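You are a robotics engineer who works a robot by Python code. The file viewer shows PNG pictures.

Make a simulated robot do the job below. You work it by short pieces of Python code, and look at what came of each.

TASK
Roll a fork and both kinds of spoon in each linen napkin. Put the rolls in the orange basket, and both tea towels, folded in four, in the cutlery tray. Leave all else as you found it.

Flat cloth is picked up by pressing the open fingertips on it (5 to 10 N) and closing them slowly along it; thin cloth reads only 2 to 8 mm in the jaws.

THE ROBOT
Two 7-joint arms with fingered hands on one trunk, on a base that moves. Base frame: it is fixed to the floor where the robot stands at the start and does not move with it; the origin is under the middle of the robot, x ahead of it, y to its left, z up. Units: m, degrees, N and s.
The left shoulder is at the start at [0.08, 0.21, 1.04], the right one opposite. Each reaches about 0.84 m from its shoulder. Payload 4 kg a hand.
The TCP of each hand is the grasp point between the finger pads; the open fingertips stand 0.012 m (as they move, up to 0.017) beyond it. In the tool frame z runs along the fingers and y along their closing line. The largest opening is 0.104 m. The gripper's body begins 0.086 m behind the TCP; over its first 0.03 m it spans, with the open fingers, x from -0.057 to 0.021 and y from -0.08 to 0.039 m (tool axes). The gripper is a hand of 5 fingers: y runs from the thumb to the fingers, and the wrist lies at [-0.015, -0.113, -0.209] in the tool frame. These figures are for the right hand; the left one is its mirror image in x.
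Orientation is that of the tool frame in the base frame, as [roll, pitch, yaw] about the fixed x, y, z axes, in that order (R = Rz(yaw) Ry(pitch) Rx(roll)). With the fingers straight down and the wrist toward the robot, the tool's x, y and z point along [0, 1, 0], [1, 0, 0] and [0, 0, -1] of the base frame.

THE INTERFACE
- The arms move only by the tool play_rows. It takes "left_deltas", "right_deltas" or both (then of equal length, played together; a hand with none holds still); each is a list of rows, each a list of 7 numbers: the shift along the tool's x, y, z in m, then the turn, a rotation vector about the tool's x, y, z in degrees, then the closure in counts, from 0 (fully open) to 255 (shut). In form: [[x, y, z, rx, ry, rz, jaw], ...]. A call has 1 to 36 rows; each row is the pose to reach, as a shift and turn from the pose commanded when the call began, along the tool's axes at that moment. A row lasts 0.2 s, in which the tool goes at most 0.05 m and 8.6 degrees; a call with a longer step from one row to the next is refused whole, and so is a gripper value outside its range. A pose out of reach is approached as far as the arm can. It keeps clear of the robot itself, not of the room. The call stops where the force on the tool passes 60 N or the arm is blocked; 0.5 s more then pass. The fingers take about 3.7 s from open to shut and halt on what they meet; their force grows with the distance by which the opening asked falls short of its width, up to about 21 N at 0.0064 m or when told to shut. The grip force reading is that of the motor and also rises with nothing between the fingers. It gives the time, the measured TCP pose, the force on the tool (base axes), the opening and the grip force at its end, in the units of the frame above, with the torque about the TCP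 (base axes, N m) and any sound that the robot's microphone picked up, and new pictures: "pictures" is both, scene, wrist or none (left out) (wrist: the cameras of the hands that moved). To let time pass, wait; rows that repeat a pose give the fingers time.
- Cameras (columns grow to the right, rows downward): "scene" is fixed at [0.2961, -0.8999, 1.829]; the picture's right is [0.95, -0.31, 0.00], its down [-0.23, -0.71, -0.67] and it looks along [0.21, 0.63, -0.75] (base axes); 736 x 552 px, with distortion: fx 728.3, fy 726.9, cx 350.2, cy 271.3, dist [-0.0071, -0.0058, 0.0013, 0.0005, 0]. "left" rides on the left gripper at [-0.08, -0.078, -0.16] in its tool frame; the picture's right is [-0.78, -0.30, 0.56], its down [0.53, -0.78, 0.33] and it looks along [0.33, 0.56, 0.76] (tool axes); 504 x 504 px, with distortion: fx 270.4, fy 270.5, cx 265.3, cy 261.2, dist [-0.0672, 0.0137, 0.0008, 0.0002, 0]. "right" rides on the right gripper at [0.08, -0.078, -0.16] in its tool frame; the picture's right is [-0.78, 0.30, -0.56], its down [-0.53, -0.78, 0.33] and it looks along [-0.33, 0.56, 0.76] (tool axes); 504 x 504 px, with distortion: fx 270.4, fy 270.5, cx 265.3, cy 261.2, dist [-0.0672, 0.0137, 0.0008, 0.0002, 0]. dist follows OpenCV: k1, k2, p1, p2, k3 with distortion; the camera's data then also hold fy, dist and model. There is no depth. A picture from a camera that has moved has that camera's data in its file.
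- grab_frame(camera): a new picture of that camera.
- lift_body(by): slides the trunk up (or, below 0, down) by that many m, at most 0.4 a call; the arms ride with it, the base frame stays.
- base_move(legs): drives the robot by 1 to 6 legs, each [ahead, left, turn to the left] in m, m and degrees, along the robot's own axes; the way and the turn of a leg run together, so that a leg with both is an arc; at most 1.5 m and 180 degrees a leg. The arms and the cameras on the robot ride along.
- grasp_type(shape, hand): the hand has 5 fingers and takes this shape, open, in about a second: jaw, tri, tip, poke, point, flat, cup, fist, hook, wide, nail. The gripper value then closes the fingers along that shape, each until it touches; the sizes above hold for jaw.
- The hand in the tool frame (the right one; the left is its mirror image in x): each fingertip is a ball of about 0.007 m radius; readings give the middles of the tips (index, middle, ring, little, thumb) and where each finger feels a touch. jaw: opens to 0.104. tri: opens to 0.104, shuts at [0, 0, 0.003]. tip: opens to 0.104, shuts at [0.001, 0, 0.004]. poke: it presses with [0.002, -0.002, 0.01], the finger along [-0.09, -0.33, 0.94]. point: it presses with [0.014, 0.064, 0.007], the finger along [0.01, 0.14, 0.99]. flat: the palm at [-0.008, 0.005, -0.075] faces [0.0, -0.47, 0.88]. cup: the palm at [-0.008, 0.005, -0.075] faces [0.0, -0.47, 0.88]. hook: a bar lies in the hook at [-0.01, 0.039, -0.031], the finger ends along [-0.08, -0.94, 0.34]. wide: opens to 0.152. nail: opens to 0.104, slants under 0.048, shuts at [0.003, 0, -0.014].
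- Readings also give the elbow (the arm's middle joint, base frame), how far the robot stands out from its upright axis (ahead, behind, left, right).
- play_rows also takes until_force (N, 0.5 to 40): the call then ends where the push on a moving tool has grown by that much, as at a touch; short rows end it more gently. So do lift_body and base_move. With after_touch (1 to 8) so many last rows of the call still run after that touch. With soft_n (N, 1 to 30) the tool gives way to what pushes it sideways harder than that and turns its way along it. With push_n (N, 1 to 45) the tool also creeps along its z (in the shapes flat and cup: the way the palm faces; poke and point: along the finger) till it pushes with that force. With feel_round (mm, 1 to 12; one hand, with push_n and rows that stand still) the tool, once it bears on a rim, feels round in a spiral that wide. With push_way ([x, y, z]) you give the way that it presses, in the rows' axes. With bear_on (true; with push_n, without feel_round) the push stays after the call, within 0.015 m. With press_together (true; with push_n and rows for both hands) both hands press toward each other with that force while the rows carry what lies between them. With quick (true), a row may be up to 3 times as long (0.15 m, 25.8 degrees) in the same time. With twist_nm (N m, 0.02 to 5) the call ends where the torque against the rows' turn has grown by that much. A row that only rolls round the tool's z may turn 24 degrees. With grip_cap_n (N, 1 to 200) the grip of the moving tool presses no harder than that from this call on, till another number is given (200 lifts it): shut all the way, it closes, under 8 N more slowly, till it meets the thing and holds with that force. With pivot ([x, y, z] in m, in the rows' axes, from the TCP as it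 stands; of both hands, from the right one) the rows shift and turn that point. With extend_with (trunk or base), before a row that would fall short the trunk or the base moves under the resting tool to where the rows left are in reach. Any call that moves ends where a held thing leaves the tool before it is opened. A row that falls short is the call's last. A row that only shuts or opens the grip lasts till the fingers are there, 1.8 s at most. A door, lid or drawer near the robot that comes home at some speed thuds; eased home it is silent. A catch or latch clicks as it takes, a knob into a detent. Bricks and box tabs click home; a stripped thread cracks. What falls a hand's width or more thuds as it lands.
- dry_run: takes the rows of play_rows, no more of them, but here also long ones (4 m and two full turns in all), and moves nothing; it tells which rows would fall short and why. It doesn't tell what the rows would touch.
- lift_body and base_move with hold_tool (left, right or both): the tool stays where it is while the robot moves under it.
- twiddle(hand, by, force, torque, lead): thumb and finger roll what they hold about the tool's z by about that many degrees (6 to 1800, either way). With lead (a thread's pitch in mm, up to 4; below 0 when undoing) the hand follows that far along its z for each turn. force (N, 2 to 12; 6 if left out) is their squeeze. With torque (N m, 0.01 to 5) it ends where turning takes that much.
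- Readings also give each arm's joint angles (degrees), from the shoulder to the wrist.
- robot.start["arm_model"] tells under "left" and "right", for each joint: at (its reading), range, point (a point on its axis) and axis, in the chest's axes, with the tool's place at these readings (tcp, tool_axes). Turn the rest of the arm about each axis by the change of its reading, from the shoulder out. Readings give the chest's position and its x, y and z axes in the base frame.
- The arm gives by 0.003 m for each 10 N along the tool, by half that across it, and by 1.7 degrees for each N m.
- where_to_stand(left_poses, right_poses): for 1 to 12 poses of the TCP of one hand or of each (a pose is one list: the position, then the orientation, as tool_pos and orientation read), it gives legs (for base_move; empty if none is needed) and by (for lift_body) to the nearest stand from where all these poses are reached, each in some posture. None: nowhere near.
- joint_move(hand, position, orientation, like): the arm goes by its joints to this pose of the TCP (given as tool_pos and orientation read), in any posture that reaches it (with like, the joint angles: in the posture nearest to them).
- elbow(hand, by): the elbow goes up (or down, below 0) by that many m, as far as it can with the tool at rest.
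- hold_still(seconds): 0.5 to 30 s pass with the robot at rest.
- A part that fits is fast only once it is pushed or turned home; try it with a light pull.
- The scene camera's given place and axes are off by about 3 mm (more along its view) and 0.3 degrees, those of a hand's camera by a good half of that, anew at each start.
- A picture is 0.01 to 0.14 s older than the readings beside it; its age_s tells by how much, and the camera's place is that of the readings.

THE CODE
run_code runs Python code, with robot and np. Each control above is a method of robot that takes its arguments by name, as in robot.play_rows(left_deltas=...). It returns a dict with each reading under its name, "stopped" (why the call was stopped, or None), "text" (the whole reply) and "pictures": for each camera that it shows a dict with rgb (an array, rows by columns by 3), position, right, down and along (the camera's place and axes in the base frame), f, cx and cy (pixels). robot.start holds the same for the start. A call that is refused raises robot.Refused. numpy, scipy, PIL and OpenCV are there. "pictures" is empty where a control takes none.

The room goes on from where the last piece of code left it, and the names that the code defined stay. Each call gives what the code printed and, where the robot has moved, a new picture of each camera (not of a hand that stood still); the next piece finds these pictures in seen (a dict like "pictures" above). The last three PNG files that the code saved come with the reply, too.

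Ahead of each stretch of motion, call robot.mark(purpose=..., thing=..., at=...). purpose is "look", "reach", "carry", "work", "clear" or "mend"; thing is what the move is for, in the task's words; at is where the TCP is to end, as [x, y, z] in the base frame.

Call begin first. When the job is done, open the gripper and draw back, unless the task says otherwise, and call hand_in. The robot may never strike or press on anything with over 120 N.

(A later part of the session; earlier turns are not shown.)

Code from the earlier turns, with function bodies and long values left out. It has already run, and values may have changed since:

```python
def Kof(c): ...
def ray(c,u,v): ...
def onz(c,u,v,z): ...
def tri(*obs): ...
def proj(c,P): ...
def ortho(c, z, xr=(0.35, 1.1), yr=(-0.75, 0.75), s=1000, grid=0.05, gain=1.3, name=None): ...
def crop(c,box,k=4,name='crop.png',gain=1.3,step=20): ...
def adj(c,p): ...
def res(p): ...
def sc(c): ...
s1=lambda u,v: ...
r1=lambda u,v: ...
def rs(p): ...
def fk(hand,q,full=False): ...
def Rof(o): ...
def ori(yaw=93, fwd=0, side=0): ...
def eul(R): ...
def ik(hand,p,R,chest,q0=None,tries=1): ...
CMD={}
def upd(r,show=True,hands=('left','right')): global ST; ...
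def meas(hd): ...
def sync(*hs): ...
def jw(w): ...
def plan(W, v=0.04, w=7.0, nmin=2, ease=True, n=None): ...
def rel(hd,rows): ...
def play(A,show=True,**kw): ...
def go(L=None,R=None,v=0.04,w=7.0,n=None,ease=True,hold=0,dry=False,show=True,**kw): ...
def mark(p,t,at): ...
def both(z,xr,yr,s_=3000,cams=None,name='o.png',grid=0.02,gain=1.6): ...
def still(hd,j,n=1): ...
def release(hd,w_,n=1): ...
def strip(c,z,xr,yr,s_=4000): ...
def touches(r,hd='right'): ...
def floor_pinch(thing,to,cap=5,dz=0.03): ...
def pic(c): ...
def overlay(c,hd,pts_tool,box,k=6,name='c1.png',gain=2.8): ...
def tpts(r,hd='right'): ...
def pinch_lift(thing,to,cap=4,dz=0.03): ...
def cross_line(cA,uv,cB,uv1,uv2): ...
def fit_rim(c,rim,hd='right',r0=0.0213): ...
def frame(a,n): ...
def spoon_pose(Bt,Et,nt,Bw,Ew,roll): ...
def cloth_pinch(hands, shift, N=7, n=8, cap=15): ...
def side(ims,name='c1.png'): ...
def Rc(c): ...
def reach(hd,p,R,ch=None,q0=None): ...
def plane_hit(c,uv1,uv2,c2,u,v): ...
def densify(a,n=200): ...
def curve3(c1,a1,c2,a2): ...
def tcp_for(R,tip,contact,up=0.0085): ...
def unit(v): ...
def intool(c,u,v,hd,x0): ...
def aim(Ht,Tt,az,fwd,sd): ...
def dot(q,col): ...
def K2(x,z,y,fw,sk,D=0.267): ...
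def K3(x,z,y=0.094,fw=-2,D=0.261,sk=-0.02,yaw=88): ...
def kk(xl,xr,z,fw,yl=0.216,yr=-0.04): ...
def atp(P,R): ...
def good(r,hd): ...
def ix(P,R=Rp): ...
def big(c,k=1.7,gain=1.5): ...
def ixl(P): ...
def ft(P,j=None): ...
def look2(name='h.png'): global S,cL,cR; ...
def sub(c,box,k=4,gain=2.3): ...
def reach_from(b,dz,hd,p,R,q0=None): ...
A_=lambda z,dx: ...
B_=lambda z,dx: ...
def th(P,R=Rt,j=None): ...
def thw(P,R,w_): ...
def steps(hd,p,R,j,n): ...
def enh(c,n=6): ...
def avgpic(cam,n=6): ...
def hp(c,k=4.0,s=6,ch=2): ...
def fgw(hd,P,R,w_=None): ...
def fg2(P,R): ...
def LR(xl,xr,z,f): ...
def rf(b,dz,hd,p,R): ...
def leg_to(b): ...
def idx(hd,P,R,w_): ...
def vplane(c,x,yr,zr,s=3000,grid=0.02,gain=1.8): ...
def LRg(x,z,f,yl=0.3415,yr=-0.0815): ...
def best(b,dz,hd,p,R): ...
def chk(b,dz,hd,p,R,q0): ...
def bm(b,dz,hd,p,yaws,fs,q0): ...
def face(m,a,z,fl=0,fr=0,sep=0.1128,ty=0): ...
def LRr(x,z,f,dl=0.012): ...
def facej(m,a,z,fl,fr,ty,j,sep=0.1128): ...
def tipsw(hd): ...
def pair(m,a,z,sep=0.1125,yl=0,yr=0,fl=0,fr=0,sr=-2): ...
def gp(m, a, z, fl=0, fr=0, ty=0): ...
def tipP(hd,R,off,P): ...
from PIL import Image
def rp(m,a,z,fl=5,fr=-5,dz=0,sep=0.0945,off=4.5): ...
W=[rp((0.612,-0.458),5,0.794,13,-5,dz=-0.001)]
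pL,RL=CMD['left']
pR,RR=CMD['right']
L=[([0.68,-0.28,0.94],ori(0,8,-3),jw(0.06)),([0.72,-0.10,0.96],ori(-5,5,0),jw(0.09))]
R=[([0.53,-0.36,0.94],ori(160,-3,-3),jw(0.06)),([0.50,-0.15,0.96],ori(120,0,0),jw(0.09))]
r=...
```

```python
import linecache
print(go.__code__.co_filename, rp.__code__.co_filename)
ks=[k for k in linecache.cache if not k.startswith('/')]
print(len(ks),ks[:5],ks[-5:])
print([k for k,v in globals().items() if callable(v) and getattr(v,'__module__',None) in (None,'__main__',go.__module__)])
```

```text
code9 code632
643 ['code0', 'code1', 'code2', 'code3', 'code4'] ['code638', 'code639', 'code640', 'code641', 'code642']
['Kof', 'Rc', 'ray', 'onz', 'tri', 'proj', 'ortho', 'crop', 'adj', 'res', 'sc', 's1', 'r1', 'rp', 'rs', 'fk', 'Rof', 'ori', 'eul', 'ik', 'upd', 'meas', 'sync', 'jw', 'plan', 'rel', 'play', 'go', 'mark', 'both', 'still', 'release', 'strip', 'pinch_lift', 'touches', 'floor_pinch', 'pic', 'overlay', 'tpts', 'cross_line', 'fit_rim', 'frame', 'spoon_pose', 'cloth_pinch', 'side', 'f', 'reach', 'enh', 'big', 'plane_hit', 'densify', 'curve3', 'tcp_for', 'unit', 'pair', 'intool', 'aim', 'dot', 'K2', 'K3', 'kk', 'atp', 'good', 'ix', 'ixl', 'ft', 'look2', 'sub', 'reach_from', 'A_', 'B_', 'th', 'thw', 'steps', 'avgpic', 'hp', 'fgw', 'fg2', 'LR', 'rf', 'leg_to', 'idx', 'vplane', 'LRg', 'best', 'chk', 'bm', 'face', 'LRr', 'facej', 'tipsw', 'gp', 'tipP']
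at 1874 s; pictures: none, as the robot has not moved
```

```python
import re
SRC={int(k[4:]):''.join(linecache.cache[k][2]) for k in linecache.cache if re.fullmatch(r'code\d+',k)}
out=[]
for i in sorted(SRC):
    m=re.findall(r"mark\('(\w+)','([^']+)'",SRC[i])
    if m: out.append(f"{i}:"+','.join(sorted(set(a[:2]+'/'+b[:14] for a,b in m))))
print(' | '.join(out))
```

```text
9:cl/linen napkin,re/fork | 10:re/fork | 13:ca/fork | 14:me/fork | 16:me/fork | 19:ca/fork | 21:me/fork | 22:me/fork | 23:ca/fork | 24:ca/oval spoon,cl/fork,re/oval spoon | 26:me/oval spoon | 29:me/oval spoon | 32:me/oval spoon | 33:me/oval spoon | 35:me/oval spoon | 38:cl/oval spoon,re/round spoon | 39:re/round spoon | 42:me/round spoon | 45:me/round spoon | 48:me/round spoon | 51:me/round spoon | 52:ca/round spoon | 54:me/round spoon | 55:ca/round spoon,me/round spoon | 59:ca/round spoon | 60:me/round spoon | 62:ca/round spoon | 66:ca/round spoon | 67:cl/round spoon | 68:re/linen napkin | 69:wo/linen napkin | 70:me/linen napkin | 71:wo/linen napkin | 73:me/linen napkin | 74:wo/linen napkin | 77:wo/linen napkin | 78:cl/linen napkin,re/linen napkin | 79:re/linen napkin | 80:wo/linen napkin | 81:cl/linen napkin,re/linen napkin | 82:me/linen napkin | 85:re/linen napkin,wo/linen napkin | 86:wo/linen napkin | 90:wo/linen napkin | 97:re/grey napkin wi,wo/grey napkin | 99:re/grey napkin wi | 100:wo/grey napkin wi | 104:me/fork | 106:me/spoon | 108:me/oval spoon | 109:me/oval spoon | 112:me/grey napkin,me/oval spoon | 116:me/round spoon | 119:me/oval spoon | 123:me/grey napkin,me/oval spoon | 125:me/oval spoon | 126:me/grey napkin | 127:me/grey napkin | 128:me/oval spoon | 130:me/grey napkin | 132:me/fork | 134:me/fork | 139:me/fork | 140:me/fork | 143:me/fork | 144:me/grey napkin | 146:me/grey napkin |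 147:cl/fork,me/grey napkin | 149:me/grey napkin | 150:me/grey napkin | 151:me/oval spoon | 153:me/grey napkin | 154:me/oval spoon | 156:me/grey napkin | 158:me/grey napkin | 159:re/fork | 160:ca/fork | 161:ca/fork | 162:cl/fork,re/oval spoon | 164:re/oval spoon | 167:ca/oval spoon | 171:cl/oval spoon | 172:cl/oval spoon,me/oval spoon | 173:me/grey napkin | 175:me/grey napkin | 178:me/grey napkin | 179:me/grey napkin | 181:me/grey napkin | 182:me/grey napkin | 183:me/grey napkin | 187:me/grey napkin | 189:me/grey napkin | 191:me/grey napkin | 192:me/grey napkin | 193:me/grey napkin | 196:me/grey napkin | 199:me/grey napkin | 202:me/grey linen nap | 206:me/grey linen nap | 209:me/grey linen nap | 211:me/grey linen nap | 213:me/grey linen nap | 216:cl/grey linen nap | 218:re/fork | 219:re/fork | 220:ca/fork,re/fork | 224:me/fork | 225:ca/fork | 228:ca/fork | 231:me/fork | 232:ca/fork | 233:cl/fork,re/oval spoon | 236:ca/oval spoon,re/oval spoon | 237:me/oval spoon | 238:ca/oval spoon | 240:me/oval spoon | 241:ca/oval spoon | 243:me/oval spoon | 249:ca/oval spoon | 250:ca/oval spoon | 251:cl/oval spoon,re/round spoon | 252:re/round spoon | 254:me/round spoon | 255:me/round spoon | 257:ca/round spoon | 258:me/round spoon | 260:me/round spoon | 261:me/round spoon | 262:ca/round spoon | 263:ca/round spoon | 264:cl/round spoon | 265:re/grey linen nap | 267:wo/grey linen nap | 269:wo/grey linen nap | 270:cl/grey linen nap,re/grey linen nap | 273:wo/grey linen nap | 275:wo/grey linen nap | 276:wo/grey linen nap | 277:me/grey linen nap | 280:me/linen napkin ( | 281:me/linen napkin ( | 283:me/linen napkin ( | 284:me/linen napkin ( | 286:me/oval spoon: re | 289:me/oval spoon: gr | 292:me/oval spoon: ca | 293:me/oval spoon: gr | 297:me/oval spoon: la | 298:me/linen napkin ( | 299:re/linen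 napkin ( | 300:wo/linen napkin ( | 301:wo/linen napkin ( | 302:wo/linen napkin ( | 305:re/linen napkin ( | 307:me/linen napkin ( | 309:me/linen napkin ( | 311:re/linen napkin ( | 312:wo/linen napkin ( | 313:wo/linen napkin ( | 315:me/linen napkin ( | 317:me/linen napkin ( | 318:re/linen napkin ( | 319:wo/linen napkin ( | 322:wo/linen napkin ( | 323:me/linen napkin ( | 325:wo/linen napkin ( | 326:me/linen napkin ( | 327:wo/linen napkin ( | 328:me/linen napkin ( | 330:wo/linen napkin ( | 331:wo/linen napkin ( | 333:wo/linen napkin ( | 335:re/linen napkin ( | 336:wo/linen napkin ( | 337:wo/linen napkin ( | 338:me/linen napkin ( | 339:wo/linen napkin ( | 341:me/linen napkin ( | 342:me/linen napkin ( | 344:re/linen napkin ( | 345:me/oval spoon: sl | 347:me/fork: slide it | 348:re/linen napkin ( | 349:wo/linen napkin ( | 350:wo/linen napkin ( | 351:me/linen napkin ( | 352:wo/linen napkin ( | 353:wo/linen napkin ( | 356:wo/grey napkin: f | 357:cl/grey napkin | 359:re/oval spoon | 360:wo/oval spoon | 364:cl/oval spoon | 365:re/grey napkin: f | 367:wo/grey napkin: p | 368:wo/grey napkin: s | 371:wo/grey napkin: s | 373:cl/grey napkin | 375:re/grey napkin: h | 378:wo/grey napkin: s | 380:cl/grey napkin | 383:re/grey napkin: r | 384:wo/grey napkin: s | 385:me/grey napkin: h | 387:cl/grey napkin | 389:re/grey roll | 390:wo/grey roll: pin | 391:ca/grey roll | 393:me/grey roll: lef | 395:ca/grey roll | 397:ca/grey roll | 399:ca/grey roll | 402:cl/grey roll | 403:re/grey roll | 404:wo/grey roll: snu | 405:cl/grey roll | 406:re/grey roll,wo/grey roll: snu | 407:cl/grey roll | 408:re/blue napkin | 409:re/blue napkin | 411:ca/blue napkin | 412:re/fork and oval  | 413:wo/fork and oval  | 414:me/fork and oval  | 417:me/linen napkin | 419:me/fork and spoon | 421:me/oval spoon | 424:cl/oval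 spoon,re/round spoon | 425:ca/round spoon,re/round spoon | 427:me/round spoon | 429:ca/round spoon | 432:cl/round spoon | 433:re/fork | 434:ca/fork | 435:me/fork | 436:ca/fork | 437:wo/fork and spoon | 438:cl/fork and spoon | 440:re/linen napkin | 441:wo/linen napkin | 442:me/linen napkin | 443:wo/linen napkin | 445:me/linen napkin | 446:wo/linen napkin | 449:cl/linen napkin | 450:wo/linen napkin | 454:re/linen napkin | 455:wo/linen napkin | 459:cl/roll | 461:wo/roll | 463:me/roll | 464:wo/roll | 465:me/roll | 468:wo/roll | 469:me/roll | 470:re/roll | 473:re/blue napkin ro | 475:ca/blue napkin ro | 476:ca/blue napkin ro | 479:ca/blue napkin ro | 481:ca/blue napkin ro | 483:ca/blue napkin ro | 486:me/blue napkin ro | 487:ca/blue napkin ro | 488:ca/blue napkin ro,cl/blue napkin ro | 491:re/green tea towe | 493:re/green tea towe | 494:wo/green tea towe | 495:re/green tea towe | 496:re/green tea towe | 497:me/green tea towe | 499:re/green tea towe | 500:ca/green tea towe | 503:ca/green tea towe | 505:ca/green tea towe | 507:wo/green tea towe | 510:wo/green tea towe | 511:wo/green tea towe | 512:cl/green tea towe | 518:re/green tea towe | 520:wo/green tea towe | 521:wo/green tea towe | 522:wo/green tea towe | 525:ca/green tea towe | 526:ca/green tea towe | 527:ca/green tea towe | 528:ca/green tea towe | 529:ca/green tea towe | 530:cl/green tea towe | 532:re/red tea towel | 535:re/red tea towel | 536:wo/red tea towel | 537:wo/red tea towel | 538:re/red tea towel | 539:re/red tea towel | 540:ca/red tea towel | 541:wo/red tea towel | 542:me/red tea towel | 543:wo/red tea towel | 544:me/red tea towel | 545:wo/red tea towel | 547:wo/red tea towel | 548:wo/red tea towel | 551:wo/red tea towel | 552:cl/red tea towel | 554:me/red tea towel | 558:cl/red tea towel | 560:re/red tea towel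 | 563:wo/red tea towel | 565:ca/red tea towel | 568:ca/red tea towel | 574:me/red tea towel | 577:cl/red tea towel | 580:me/green tea towe | 589:me/green tea towe | 590:me/green tea towe | 591:me/green tea towe | 593:cl/green tea towe | 594:re/green tea towe | 595:wo/green tea towe | 596:me/green tea towe | 597:wo/green tea towe | 601:wo/green tea towe | 603:cl/green tea towe | 604:re/green tea towe | 605:ca/green tea towe | 606:me/green tea towe | 609:ca/green tea towe | 611:ca/green tea towe | 614:wo/green tea towe | 615:cl/green tea towe | 617:me/green tea towe | 620:me/green tea towe | 622:cl/green tea towe | 626:re/red tea towel | 627:re/red tea towel | 629:re/red tea towel,wo/red tea towel | 630:ca/red tea towel | 633:ca/red tea towel | 635:ca/red tea towel | 636:ca/red tea towel | 638:ca/red tea towel | 639:ca/red tea towel | 640:cl/red tea towel | 641:cl/red tea towel
at 1874 s; pictures: none, as the robot has not moved
```

```python
def showsrc(ids):
    for i in ids:
        ls=[l for l in SRC[i].splitlines() if not re.search(r'\.save\(|Image\.new|avgpic|both\(|^print|I\.paste',l)]
        print(f'## {i}');print('\n'.join(ls))
showsrc([i for i in range(365,408) if 'mark(' in SRC[i]])
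```

```text
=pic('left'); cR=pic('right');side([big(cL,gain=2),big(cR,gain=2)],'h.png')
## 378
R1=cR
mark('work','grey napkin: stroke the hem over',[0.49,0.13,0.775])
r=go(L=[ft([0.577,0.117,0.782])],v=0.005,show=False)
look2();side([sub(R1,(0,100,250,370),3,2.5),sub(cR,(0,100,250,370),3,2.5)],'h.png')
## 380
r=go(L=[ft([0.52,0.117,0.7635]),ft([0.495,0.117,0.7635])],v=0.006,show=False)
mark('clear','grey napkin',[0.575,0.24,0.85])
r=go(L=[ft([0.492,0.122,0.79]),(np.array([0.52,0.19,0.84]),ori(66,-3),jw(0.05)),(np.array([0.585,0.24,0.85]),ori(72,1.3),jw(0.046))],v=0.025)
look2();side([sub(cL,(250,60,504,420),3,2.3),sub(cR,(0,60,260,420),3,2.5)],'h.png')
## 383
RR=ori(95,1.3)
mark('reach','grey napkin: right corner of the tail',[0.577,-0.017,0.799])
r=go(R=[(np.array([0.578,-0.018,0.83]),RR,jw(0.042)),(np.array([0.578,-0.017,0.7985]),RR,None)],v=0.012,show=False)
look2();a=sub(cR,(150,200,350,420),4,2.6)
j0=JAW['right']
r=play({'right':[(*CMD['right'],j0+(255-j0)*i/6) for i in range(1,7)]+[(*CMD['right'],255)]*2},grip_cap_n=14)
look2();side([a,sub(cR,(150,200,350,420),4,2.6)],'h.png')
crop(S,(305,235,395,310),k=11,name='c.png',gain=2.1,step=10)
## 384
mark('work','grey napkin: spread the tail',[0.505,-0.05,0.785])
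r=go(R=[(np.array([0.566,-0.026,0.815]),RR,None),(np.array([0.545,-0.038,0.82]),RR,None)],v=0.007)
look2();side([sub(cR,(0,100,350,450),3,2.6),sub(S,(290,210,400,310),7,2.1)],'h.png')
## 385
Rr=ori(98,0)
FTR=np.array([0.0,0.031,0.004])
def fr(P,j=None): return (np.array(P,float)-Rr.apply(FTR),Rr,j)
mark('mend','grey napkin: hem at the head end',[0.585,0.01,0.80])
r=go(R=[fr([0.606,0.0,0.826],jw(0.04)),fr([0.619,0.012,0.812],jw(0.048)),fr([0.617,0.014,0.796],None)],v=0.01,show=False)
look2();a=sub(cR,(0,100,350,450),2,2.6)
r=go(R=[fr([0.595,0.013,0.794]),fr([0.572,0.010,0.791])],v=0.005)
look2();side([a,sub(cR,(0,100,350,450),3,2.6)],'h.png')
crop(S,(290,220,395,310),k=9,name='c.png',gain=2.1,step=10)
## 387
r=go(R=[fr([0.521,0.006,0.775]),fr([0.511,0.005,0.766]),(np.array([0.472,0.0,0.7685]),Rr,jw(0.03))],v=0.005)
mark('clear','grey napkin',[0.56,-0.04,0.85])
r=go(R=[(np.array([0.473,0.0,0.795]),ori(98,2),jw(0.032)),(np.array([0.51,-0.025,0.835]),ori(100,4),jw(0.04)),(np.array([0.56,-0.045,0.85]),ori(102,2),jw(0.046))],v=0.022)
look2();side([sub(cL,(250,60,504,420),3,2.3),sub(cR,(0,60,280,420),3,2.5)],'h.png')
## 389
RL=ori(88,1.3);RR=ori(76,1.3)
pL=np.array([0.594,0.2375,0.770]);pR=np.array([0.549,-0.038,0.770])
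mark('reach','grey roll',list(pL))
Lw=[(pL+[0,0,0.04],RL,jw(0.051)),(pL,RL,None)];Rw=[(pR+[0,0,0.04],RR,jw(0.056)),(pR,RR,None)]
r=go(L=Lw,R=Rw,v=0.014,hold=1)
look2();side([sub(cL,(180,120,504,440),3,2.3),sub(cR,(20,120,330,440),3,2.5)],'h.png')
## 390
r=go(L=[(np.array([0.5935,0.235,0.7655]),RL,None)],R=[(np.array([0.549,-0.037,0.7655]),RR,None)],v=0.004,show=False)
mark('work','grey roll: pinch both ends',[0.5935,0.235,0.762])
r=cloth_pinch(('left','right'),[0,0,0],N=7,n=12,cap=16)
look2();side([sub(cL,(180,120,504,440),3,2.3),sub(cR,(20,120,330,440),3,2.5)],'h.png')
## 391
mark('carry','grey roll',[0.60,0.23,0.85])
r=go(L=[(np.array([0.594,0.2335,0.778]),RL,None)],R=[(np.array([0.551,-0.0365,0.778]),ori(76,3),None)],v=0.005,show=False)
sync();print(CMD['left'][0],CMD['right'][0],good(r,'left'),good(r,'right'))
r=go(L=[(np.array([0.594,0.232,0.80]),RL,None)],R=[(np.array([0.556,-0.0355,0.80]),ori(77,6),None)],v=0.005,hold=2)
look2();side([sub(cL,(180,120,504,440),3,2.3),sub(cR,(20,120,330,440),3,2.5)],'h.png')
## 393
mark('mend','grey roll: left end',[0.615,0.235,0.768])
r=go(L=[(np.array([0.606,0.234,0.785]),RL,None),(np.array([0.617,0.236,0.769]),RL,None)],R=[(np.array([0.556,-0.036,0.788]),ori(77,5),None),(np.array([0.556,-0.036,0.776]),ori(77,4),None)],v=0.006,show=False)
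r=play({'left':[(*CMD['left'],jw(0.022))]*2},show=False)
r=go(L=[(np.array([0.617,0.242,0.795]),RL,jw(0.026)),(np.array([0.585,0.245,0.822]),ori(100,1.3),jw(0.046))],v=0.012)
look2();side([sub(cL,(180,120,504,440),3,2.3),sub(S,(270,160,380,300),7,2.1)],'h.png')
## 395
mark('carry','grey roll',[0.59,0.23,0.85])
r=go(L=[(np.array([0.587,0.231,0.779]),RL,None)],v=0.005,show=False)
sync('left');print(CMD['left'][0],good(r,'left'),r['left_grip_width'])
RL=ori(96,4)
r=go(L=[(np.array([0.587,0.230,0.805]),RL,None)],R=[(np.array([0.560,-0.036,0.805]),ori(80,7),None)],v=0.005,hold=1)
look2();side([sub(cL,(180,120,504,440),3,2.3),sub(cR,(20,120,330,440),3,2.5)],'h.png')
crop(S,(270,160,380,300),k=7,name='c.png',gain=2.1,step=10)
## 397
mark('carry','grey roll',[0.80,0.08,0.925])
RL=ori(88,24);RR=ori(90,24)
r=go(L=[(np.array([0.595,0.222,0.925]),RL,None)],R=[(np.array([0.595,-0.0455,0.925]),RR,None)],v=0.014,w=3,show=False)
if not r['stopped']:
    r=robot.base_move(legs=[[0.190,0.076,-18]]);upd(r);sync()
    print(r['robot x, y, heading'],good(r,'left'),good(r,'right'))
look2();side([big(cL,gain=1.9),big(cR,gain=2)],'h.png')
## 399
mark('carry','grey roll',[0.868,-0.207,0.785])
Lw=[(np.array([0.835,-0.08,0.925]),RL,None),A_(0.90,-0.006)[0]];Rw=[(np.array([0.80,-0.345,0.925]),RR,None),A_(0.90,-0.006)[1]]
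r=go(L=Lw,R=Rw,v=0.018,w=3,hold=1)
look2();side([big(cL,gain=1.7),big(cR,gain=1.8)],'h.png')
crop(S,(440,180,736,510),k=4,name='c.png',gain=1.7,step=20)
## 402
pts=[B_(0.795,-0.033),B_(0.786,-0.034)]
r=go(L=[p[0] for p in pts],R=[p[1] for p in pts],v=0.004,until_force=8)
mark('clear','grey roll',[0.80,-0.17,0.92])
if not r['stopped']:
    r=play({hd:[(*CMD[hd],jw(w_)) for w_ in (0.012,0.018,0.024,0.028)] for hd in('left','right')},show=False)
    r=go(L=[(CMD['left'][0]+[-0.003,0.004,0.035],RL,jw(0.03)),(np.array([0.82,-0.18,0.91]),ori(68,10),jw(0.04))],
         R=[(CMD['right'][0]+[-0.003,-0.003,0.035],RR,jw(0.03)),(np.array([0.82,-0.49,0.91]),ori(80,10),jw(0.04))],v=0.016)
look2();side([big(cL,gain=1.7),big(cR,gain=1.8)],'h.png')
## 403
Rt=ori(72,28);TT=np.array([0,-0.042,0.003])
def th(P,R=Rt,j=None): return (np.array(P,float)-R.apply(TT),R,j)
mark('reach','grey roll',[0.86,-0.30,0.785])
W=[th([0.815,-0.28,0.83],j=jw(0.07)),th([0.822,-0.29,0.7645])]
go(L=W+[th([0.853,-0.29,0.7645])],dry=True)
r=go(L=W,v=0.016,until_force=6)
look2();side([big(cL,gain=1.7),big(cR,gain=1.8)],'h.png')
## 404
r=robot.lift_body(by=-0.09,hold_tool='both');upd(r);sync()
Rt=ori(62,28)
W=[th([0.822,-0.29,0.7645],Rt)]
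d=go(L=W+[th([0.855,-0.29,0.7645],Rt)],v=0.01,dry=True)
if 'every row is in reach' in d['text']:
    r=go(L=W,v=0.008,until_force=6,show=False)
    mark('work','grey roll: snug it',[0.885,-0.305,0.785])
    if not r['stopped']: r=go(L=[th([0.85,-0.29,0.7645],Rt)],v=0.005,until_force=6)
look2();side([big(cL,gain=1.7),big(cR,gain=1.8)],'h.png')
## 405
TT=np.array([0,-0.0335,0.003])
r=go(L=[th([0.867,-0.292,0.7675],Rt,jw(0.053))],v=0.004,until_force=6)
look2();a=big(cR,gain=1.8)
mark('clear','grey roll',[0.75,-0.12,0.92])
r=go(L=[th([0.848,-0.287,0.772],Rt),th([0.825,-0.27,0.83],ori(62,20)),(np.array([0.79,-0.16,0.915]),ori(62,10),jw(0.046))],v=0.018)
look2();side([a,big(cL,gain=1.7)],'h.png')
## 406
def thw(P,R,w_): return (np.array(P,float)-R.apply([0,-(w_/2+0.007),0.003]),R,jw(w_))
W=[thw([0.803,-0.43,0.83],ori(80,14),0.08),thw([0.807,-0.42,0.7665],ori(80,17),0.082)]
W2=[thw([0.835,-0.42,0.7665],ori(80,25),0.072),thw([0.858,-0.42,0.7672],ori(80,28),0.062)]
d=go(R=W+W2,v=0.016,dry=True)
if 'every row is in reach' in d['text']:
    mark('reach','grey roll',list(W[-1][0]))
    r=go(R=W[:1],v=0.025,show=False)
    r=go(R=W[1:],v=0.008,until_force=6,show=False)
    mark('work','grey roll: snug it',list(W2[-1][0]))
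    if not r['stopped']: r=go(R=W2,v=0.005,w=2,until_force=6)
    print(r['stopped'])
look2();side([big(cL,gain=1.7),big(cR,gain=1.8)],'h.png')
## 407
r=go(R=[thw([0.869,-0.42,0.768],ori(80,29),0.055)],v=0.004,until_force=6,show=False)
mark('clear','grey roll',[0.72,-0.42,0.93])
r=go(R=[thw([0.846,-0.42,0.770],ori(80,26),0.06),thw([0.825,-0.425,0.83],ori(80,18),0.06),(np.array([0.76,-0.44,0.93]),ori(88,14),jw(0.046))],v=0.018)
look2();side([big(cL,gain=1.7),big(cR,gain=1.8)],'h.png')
at 1874 s; pictures: none, as the robot has not moved
```

```python
showsrc([i for i in range(437,490) if 'mark(' in SRC[i]])
```

```text
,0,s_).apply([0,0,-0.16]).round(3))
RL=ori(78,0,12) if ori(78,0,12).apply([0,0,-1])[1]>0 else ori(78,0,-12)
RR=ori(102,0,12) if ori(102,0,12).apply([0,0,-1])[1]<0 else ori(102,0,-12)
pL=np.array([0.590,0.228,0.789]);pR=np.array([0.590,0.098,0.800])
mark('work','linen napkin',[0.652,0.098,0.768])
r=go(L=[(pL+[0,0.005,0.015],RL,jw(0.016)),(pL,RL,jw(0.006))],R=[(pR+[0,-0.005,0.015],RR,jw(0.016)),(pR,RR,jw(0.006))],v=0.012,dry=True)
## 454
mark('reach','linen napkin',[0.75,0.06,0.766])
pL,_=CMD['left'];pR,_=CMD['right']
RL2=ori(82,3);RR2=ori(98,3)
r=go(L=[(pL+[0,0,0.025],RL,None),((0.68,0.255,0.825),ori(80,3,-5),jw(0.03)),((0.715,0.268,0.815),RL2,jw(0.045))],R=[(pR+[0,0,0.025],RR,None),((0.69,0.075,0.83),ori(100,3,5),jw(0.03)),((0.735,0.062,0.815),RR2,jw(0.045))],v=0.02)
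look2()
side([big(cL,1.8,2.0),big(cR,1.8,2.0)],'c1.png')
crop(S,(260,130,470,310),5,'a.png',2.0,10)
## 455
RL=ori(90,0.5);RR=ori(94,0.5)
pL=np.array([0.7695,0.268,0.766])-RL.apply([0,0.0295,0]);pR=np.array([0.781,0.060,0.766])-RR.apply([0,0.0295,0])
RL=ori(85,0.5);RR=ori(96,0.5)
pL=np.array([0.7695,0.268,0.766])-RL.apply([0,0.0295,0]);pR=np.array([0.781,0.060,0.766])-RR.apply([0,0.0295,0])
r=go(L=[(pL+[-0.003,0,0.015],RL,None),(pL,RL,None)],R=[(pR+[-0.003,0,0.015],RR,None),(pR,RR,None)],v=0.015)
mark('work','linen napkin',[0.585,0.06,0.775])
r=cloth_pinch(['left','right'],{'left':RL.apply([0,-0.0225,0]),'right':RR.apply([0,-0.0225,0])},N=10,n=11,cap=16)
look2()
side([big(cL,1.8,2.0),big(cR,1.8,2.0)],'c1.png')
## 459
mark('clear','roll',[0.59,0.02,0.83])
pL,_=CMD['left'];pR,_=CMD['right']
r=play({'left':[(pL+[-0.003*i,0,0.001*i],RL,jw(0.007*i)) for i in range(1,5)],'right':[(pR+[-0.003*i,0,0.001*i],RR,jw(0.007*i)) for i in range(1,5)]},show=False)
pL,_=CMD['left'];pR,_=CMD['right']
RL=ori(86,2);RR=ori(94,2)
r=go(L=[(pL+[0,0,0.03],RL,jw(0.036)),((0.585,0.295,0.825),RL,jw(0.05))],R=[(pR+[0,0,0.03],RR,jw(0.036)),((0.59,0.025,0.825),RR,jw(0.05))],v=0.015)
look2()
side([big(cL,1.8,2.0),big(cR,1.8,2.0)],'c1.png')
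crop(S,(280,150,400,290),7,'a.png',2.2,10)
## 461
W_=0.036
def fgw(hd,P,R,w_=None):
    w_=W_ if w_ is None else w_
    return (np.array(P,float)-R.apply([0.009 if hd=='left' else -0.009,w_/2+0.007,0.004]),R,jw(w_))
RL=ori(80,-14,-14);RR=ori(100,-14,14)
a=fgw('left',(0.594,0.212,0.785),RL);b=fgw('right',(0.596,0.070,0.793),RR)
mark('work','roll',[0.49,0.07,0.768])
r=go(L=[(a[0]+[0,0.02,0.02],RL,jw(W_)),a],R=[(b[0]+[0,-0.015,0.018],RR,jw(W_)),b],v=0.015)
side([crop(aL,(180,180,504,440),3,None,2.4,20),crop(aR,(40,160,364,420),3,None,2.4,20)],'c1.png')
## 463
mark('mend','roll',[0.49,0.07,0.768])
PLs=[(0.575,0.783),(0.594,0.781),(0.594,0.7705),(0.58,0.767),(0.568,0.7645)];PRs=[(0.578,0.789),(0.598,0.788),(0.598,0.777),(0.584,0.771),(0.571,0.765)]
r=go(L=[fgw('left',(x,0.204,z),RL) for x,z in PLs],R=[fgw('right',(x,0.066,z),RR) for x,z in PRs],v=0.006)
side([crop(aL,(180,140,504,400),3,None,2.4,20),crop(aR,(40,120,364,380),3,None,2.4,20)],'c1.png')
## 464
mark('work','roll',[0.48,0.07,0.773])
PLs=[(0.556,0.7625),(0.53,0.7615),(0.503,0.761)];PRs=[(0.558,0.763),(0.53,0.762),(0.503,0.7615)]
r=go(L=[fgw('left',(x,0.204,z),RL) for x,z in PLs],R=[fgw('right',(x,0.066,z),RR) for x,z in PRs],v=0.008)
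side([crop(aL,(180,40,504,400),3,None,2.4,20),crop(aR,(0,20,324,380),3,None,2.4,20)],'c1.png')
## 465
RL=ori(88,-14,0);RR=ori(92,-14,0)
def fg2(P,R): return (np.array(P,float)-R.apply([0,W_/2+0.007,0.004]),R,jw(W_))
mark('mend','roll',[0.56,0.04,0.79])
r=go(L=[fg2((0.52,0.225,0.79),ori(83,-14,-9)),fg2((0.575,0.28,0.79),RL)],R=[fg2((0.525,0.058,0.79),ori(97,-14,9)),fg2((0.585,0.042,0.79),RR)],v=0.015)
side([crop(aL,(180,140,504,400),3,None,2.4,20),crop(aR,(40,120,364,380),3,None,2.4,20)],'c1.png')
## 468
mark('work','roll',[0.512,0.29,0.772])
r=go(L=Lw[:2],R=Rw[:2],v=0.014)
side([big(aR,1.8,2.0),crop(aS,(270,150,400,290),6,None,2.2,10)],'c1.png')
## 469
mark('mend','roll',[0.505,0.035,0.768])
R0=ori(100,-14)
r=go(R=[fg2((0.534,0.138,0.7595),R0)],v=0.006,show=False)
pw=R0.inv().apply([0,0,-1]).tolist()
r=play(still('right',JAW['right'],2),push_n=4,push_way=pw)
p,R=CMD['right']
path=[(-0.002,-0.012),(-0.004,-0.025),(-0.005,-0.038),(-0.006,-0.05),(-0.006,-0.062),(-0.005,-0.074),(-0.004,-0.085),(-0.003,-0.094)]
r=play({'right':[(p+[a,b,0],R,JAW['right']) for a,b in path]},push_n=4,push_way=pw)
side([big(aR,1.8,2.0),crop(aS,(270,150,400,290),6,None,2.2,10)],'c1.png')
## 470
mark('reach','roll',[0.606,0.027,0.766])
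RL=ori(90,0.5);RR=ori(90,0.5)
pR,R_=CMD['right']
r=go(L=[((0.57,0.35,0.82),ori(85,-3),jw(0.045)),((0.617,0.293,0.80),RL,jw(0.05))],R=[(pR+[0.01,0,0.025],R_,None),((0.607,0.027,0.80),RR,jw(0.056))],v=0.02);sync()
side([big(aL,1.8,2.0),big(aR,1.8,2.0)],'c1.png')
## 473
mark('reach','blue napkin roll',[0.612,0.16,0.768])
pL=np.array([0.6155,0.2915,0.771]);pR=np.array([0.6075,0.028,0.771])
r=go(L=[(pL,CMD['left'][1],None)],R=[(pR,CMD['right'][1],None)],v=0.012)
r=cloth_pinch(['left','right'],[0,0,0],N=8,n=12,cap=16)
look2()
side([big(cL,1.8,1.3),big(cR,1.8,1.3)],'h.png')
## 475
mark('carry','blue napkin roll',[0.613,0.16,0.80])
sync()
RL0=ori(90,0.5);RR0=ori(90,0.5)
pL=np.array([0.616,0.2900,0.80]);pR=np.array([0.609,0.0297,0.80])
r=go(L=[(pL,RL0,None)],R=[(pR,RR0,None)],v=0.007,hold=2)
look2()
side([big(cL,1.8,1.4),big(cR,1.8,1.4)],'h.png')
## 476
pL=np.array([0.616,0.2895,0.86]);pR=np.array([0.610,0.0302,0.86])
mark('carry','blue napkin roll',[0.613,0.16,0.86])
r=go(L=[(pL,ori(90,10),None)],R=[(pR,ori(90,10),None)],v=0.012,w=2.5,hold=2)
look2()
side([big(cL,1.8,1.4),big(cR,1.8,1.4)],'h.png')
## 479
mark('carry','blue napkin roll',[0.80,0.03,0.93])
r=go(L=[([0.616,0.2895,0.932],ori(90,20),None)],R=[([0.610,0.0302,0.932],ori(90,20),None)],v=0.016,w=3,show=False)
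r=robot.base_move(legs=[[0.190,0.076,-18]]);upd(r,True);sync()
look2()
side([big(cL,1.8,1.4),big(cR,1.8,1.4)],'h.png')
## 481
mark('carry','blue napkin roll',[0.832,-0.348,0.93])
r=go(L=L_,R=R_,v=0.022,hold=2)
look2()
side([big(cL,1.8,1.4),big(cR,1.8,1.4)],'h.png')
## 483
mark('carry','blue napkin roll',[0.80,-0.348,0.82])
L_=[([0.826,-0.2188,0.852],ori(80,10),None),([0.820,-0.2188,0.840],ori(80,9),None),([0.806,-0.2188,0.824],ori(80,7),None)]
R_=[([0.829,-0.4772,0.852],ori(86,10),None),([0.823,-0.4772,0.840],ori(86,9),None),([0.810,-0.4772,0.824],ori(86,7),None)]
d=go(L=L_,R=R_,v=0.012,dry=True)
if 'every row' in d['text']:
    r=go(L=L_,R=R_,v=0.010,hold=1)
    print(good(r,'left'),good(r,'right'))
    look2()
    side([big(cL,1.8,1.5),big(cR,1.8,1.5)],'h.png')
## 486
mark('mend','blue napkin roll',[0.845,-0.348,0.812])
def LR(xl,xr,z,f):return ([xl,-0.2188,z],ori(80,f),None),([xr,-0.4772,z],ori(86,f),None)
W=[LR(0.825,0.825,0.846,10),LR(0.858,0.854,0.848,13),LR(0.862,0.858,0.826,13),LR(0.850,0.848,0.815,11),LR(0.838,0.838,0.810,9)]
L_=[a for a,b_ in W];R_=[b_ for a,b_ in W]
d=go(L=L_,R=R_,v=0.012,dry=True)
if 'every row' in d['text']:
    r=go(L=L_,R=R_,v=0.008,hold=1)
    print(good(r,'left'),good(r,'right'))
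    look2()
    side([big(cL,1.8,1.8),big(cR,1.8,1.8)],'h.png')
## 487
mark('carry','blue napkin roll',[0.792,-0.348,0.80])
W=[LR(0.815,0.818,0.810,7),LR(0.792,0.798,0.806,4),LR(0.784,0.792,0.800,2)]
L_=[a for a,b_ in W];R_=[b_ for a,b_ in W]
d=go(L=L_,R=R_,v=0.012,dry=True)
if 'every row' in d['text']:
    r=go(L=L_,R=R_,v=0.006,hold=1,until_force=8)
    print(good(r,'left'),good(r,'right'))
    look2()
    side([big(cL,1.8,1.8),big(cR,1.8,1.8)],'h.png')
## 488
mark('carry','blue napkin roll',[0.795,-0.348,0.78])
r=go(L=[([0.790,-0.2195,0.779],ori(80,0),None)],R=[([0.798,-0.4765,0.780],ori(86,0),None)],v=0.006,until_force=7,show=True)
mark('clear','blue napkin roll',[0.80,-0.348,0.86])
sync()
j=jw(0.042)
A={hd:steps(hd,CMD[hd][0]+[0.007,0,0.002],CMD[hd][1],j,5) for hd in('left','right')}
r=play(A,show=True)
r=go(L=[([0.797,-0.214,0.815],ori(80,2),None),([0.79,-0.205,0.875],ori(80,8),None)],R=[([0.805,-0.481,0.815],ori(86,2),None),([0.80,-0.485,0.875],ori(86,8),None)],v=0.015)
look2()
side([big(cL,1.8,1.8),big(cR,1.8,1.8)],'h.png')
at 1874 s; pictures: none, as the robot has not moved
```

```python
showsrc([i for i in list(range(437,454))+[456,457,458] if ('mark(' in SRC[i] or 'go(' in SRC[i])])
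```

```text
## 437
mark('work','fork and spoons',[0.594,0.152,0.765])
p,R=CMD['right']
r=play({'right':[(p+[-0.003,0,0],R,jw(0.014))]*2},show=False,grip_cap_n=4)
r=go(R=[(p+[-0.003,0,0.022],R,jw(0.016)),((0.58,0.154,0.796),R,jw(0.05)),((0.591,0.152,0.790),R,jw(0.066)),((0.591,0.152,0.7652),R,jw(0.066))],v=0.01)
p,R=CMD['right']
r=play({'right':[(p+[0.003*i/7,0,0],R,jw(0.066-0.036*i/7)) for i in range(1,8)]+[(p+[0.003,0,0],R,jw(0.03))]},grip_cap_n=3)
look2()
side([big(cR,1.8,2.0),crop(S,(260,150,390,290),7,None,2.0,10)],'c1.png')
## 438
p,R=CMD['right']
r=play({'right':[(p+[0.002*i,0,0],R,jw(0.03-0.004*i)) for i in range(1,4)]},grip_cap_n=3)
p,R=CMD['right']
mark('clear','fork and spoons',[0.53,0.07,0.83])
r=play({'right':[(p,R,jw(0.034))]},grip_cap_n=15,show=False)
r=go(R=[(p+[0,0,0.04],R,jw(0.04)),((0.56,0.09,0.83),ori(98,0),jw(0.045)),((0.50,0.04,0.83),ori(100,0),jw(0.045))],v=0.03)
look2()
side([big(cR,1.8,2.0),crop(S,(240,140,450,290),4,None,2.0,10)],'c1.png')
## 439
for hd,yw,y in (('left',12,0.268),('right',172,0.04)):
    for x,z in ((0.495,0.765),(0.57,0.84),(0.64,0.775)):
        print(hd,x,z,reach(hd,[x,y,z],ori(yw,0)))
RL=ori(12,0);RR=ori(172,0)
r=go(L=[((0.50,0.31,0.83),ori(45,0),None),((0.489,0.269,0.80),RL,jw(0.045))],R=[((0.50,0.04,0.82),ori(136,0),None),((0.50,0.040,0.80),RR,jw(0.045))],dry=True)
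## 440
mark('reach','linen napkin',[0.50,0.04,0.766])
r=go(L=[((0.50,0.31,0.83),ori(45,0),None),((0.489,0.269,0.795),RL,jw(0.045))],R=[((0.50,0.04,0.82),ori(136,0),None),((0.50,0.040,0.795),RR,jw(0.045))])
look2()
side([big(cL,1.8,2.0),big(cR,1.8,2.0)],'c1.png')
## 441
r=go(L=[((0.491,0.275,0.766),RL,None)],R=[((0.501,0.042,0.766),RR,None)],v=0.02,show=False)
mark('work','linen napkin',[0.635,0.06,0.78])
r=cloth_pinch(['left','right'],{'left':RL.apply([0,0.019,0]),'right':RR.apply([0,0.019,0])},N=10,n=11,cap=16)
pL,_=CMD['left'];pR,_=CMD['right']
r=go(L=[(pL+[0.003,0,0.025],RL,255)],R=[(pR+[0.003,0,0.025],RR,255)],v=0.01);sync()
look2()
side([big(cL,1.8,2.0),big(cR,1.8,2.0)],'c1.png')
crop(S,(220,130,450,310),5,'a.png',2.0,10)
## 442
RL=ori(92,0);RR=ori(96,0)
mark('mend','linen napkin',[0.522,0.045,0.766])
r=go(L=[((0.50,0.268,0.80),ori(50,0),jw(0.03)),((0.509,0.275,0.795),RL,jw(0.045))],R=[((0.515,0.052,0.80),ori(135,0),jw(0.03)),((0.522,0.045,0.795),RR,jw(0.045))])
look2()
side([big(cL,1.8,2.0),big(cR,1.8,2.0)],'c1.png')
## 443
RL=ori(96,0);RR=ori(92,0)
r=go(L=[((0.509,0.270,0.766),RL,None)],R=[((0.5215,0.048,0.766),RR,None)],v=0.02,show=False)
mark('work','linen napkin',[0.60,0.05,0.79])
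r=cloth_pinch(['left','right'],{'left':RL.apply([0,0.0225,0]),'right':RR.apply([0,0.0225,0])},N=10,n=11,cap=16)
look2()
side([big(cL,1.8,2.0),big(cR,1.8,2.0)],'c1.png')
crop(S,(220,130,450,310),5,'a.png',2.0,10)
## 445
mark('mend','linen napkin',[0.495,0.275,0.766])
RL=ori(96,3)
p,R=CMD['left']
r=go(L=[(p+[0,0,0.012],R,255)],v=0.01,show=False);sync('left')
pT=thw((0.4665,0.271,0.7615),RL,0.047);print(pT[0])
r=go(L=[((0.51,0.273,0.785),RL,jw(0.035)),(pT[0]+[0,0,0.012],RL,jw(0.047)),pT],v=0.008,show=False)
r=cloth_pinch(['left'],{'left':RL.apply([0,0.0235,0])},N=10,n=11,cap=16)
look2()
side([big(cL,1.8,2.0),big(cR,1.8,2.0)],'c1.png')
## 446
mark('work','linen napkin',[0.60,0.05,0.795])
sync()
pL,RL=CMD['left'];pR,RR=CMD['right']
r=go(L=[(pL+[0.004,-0.001,0.012],RL,255),((0.545,0.274,0.792),ori(92,3),255),((0.568,0.273,0.798),ori(88,3),255)],R=[(pR+[0.002,0.001,0.012],RR,255),((0.556,0.050,0.790),ori(93,2),255),((0.574,0.051,0.798),ori(94,3),255)],v=0.009);sync()
look2()
side([big(cL,1.8,2.0),big(cR,1.8,2.0)],'c1.png')
crop(S,(220,130,450,310),5,'a.png',2.0,10)
## 447
r=go(L=[((0.590,0.273,0.797),ori(86,3),255),((0.610,0.272,0.791),ori(85,3),255)],R=[((0.593,0.051,0.799),ori(94,3),255),((0.611,0.051,0.796),ori(95,3),255)],v=0.007);sync()
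look2()
side([big(cL,1.8,2.0),big(cR,1.8,2.0)],'c1.png')
crop(S,(220,130,450,310),5,'a.png',2.0,10)
## 449
RL=ori(85,3);RR=ori(95,3)
r=go(L=[((0.620,0.272,0.775),RL,255)],R=[((0.624,0.051,0.783),RR,255)],v=0.006);sync()
mark('clear','linen napkin',[0.60,0.05,0.83])
pL,_=CMD['left'];pR,_=CMD['right']
r=play({'left':[(pL+[0.003*i,0,0],RL,jw(0.008*i)) for i in range(1,5)],'right':[(pR+[0.003*i,0,0],RR,jw(0.008*i)) for i in range(1,5)]},show=False)
pL,_=CMD['left'];pR,_=CMD['right']
r=go(L=[(pL+[0,0,0.03],RL,jw(0.04)),((0.60,0.27,0.835),ori(80,3),jw(0.05))],R=[(pR+[0,0,0.03],RR,jw(0.04)),((0.60,0.055,0.835),ori(100,3),jw(0.05))],v=0.015)
look2()
side([big(cL,1.8,2.0),big(cR,1.8,2.0)],'c1.png')
crop(S,(220,130,450,310),5,'a.png',2.0,10)
## 450
RL=ori(78,0,0);RR=ori(102,0,0)
for s_ in (12,-12):
    print(s_,ori(78,0,s_).apply([0,0,-0.16]).round(3))
RL=ori(78,0,12) if ori(78,0,12).apply([0,0,-1])[1]>0 else ori(78,0,-12)
RR=ori(102,0,12) if ori(102,0,12).apply([0,0,-1])[1]<0 else ori(102,0,-12)
pL=np.array([0.590,0.228,0.789]);pR=np.array([0.590,0.098,0.800])
mark('work','linen napkin',[0.652,0.098,0.768])
r=go(L=[(pL+[0,0.005,0.015],RL,jw(0.016)),(pL,RL,jw(0.006))],R=[(pR+[0,-0.005,0.015],RR,jw(0.016)),(pR,RR,jw(0.006))],v=0.012,dry=True)
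## 451
r=go(L=[(pL+[0,0.005,0.015],RL,jw(0.016)),(pL,RL,jw(0.006))],R=[(pR+[0,-0.005,0.015],RR,jw(0.016)),(pR,RR,jw(0.006))],v=0.012)
cL0,cR0=cL,cR
look2()
side([crop(cL,(180,180,504,440),3,None,2.4,20),crop(cR,(40,160,364,420),3,None,2.4,20)],'c1.png')
crop(S,(280,150,400,290),7,'a.png',2.2,10)
## 452
r=go(L=[((0.581,0.226,0.786),RL,None),((0.582,0.226,0.779),RL,None),((0.600,0.226,0.779),RL,None)],R=[((0.581,0.100,0.797),RR,None),((0.582,0.100,0.790),RR,None),((0.600,0.100,0.790),RR,None)],v=0.005)
look2()
side([crop(cL,(180,180,504,440),3,None,2.4,20),crop(cR,(40,160,364,420),3,None,2.4,20)],'c1.png')
## 453
r=go(L=[((0.600,0.226,0.7735),RL,None),((0.618,0.226,0.7735),RL,None),((0.632,0.226,0.7725),RL,None)],R=[((0.600,0.100,0.789),RR,None),((0.618,0.100,0.789),RR,None),((0.632,0.100,0.788),RR,None)],v=0.005)
look2()
side([crop(cL,(180,180,504,440),3,None,2.4,20),crop(cR,(40,160,364,420),3,None,2.4,20)],'c1.png')
## 456
sync()
pL,_=CMD['left'];pR,_=CMD['right']
RL=ori(85,2);RR=ori(96,2)
r=go(L=[((0.716,0.269,0.785),RL,255),((0.697,0.268,0.817),RL,255),((0.662,0.267,0.836),RL,255),((0.635,0.267,0.836),RL,255)],R=[((0.727,0.058,0.788),RR,255),((0.702,0.059,0.825),RR,255),((0.662,0.059,0.846),RR,255),((0.632,0.059,0.846),RR,255)],v=0.012);sync()
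look2()
side([big(cL,1.8,2.0),big(cR,1.8,2.0)],'c1.png')
crop(S,(260,130,470,310),5,'a.png',2.0,10)
## 457
r=go(L=[((0.612,0.267,0.818),RL,255),((0.594,0.266,0.797),RL,255),((0.583,0.266,0.780),RL,255)],R=[((0.608,0.059,0.828),RR,255),((0.589,0.060,0.807),RR,255),((0.578,0.060,0.789),RR,255)],v=0.009);sync()
look2()
side([big(cL,1.8,2.0),big(cR,1.8,2.0)],'c1.png')
crop(S,(260,130,470,310),5,'a.png',2.0,10)
## 458
r=go(L=[((0.573,0.266,0.772),RL,255),((0.567,0.266,0.768),RL,255)],R=[((0.569,0.060,0.778),RR,255),((0.563,0.060,0.769),RR,255)],v=0.006);sync()
look2()
side([crop(cL,(180,40,504,400),3,None,2.4,20),crop(cR,(0,40,324,400),3,None,2.4,20)],'c1.png')
crop(S,(280,150,400,290),7,'a.png',2.2,10)
at 1874 s; pictures: none, as the robot has not moved
```

```python
showsrc([i for i in range(352,378) if ('mark(' in SRC[i] or 'go(' in SRC[i])])
```

```text
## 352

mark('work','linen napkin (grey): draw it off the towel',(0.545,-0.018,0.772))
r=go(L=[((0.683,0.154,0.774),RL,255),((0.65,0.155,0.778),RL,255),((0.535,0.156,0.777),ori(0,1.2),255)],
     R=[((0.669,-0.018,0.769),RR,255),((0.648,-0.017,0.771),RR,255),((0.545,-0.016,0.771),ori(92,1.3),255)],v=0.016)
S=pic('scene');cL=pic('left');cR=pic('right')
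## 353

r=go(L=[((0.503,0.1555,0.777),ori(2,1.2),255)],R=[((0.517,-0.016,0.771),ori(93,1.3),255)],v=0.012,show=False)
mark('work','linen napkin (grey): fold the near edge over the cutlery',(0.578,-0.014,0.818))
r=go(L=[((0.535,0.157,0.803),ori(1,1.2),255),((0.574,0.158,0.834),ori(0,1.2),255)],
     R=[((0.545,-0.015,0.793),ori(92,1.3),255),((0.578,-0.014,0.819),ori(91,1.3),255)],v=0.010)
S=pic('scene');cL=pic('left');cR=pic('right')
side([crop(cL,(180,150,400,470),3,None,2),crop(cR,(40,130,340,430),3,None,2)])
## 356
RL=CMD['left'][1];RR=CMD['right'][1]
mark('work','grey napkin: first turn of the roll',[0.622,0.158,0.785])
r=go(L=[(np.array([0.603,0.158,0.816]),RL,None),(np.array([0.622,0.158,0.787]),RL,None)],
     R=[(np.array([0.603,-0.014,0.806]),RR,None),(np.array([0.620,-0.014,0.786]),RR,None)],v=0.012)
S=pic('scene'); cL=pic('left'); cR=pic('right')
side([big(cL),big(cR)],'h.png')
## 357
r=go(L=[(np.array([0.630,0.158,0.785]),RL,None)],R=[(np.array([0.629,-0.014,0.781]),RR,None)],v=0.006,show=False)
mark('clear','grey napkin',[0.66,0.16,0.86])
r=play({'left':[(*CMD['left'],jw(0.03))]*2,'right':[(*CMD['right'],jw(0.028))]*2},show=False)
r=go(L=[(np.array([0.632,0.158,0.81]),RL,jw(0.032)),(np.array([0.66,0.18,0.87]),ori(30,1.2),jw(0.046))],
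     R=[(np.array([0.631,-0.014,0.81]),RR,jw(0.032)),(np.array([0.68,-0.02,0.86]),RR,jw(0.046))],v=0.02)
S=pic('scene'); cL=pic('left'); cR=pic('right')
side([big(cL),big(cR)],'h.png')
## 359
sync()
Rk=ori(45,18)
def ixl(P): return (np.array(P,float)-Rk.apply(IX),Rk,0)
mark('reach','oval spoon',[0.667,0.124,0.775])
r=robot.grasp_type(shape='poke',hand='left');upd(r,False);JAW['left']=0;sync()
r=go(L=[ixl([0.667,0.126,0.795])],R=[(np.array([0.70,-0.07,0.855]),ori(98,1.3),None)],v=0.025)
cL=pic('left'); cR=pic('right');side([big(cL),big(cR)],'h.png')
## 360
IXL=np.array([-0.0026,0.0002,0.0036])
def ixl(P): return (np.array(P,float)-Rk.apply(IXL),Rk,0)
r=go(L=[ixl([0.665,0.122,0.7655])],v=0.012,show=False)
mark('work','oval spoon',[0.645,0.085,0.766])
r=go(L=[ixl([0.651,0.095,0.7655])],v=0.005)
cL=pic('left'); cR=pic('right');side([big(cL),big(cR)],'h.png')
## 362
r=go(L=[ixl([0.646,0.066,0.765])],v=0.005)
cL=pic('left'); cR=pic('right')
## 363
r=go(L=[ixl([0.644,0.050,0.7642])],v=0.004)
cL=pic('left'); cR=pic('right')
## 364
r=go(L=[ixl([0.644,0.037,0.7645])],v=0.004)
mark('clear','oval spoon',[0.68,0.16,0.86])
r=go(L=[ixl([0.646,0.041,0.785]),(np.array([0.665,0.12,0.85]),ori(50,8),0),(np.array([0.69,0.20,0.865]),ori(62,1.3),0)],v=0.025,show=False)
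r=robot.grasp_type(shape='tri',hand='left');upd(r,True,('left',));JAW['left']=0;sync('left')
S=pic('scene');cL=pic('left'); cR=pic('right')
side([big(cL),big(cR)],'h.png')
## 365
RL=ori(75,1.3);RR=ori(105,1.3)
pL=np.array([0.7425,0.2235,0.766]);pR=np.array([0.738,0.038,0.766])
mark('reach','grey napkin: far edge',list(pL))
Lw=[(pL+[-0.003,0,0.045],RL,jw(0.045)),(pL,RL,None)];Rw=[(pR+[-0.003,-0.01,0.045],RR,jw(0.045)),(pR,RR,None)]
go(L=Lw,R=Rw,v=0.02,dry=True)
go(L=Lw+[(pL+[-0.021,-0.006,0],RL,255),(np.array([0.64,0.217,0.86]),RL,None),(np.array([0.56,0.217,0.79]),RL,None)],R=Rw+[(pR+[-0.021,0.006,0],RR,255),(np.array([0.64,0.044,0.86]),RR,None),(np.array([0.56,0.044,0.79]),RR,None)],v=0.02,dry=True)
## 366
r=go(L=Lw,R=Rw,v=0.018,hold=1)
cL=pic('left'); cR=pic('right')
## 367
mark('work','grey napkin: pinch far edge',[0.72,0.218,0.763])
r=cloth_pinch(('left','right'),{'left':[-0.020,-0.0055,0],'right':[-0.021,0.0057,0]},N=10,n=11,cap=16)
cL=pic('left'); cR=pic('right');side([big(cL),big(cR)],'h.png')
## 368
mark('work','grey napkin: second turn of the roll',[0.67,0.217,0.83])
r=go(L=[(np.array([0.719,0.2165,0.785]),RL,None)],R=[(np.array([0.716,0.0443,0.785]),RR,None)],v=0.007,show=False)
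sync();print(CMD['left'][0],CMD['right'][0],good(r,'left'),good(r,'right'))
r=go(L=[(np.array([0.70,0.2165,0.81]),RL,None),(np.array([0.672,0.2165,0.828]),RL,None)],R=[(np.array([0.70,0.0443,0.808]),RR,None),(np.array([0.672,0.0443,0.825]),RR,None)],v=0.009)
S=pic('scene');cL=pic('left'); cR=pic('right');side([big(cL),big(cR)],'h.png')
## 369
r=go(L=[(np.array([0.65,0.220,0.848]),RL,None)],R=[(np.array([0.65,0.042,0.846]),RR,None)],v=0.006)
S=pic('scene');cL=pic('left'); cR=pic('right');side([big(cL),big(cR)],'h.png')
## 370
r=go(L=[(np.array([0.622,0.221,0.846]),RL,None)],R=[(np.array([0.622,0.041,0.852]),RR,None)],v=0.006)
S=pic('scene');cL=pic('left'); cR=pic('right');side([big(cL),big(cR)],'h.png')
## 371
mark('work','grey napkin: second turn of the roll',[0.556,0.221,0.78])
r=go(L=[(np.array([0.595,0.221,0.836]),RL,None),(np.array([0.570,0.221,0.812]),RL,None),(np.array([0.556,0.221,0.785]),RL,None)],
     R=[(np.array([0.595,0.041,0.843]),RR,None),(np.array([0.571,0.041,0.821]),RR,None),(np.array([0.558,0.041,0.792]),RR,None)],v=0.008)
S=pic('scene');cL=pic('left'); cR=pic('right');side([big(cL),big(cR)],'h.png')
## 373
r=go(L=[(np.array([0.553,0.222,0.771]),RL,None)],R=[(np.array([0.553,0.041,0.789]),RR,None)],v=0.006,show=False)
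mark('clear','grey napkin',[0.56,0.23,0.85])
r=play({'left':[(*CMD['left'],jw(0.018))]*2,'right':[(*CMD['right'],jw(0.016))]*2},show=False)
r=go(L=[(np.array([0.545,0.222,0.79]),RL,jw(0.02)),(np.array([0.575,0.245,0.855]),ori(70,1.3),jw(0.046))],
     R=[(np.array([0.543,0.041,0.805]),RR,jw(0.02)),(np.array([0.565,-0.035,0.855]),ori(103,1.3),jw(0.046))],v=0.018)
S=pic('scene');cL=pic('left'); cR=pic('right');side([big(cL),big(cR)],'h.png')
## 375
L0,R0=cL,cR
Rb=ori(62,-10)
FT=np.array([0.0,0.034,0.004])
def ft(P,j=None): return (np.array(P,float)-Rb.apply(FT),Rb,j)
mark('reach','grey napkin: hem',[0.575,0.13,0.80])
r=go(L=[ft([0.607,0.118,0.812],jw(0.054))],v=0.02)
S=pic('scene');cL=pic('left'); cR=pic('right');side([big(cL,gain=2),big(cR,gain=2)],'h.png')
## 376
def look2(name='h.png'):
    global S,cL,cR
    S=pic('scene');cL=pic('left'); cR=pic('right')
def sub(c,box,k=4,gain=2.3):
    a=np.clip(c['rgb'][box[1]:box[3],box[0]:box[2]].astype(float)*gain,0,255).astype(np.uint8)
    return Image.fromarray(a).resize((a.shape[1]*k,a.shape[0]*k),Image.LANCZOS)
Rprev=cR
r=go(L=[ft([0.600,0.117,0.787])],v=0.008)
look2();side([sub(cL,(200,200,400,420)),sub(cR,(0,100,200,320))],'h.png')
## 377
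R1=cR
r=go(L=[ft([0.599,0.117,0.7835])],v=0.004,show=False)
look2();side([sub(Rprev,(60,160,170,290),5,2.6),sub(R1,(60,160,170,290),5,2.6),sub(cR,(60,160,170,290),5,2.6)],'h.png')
at 1874 s; pictures: none, as the robot has not moved
```

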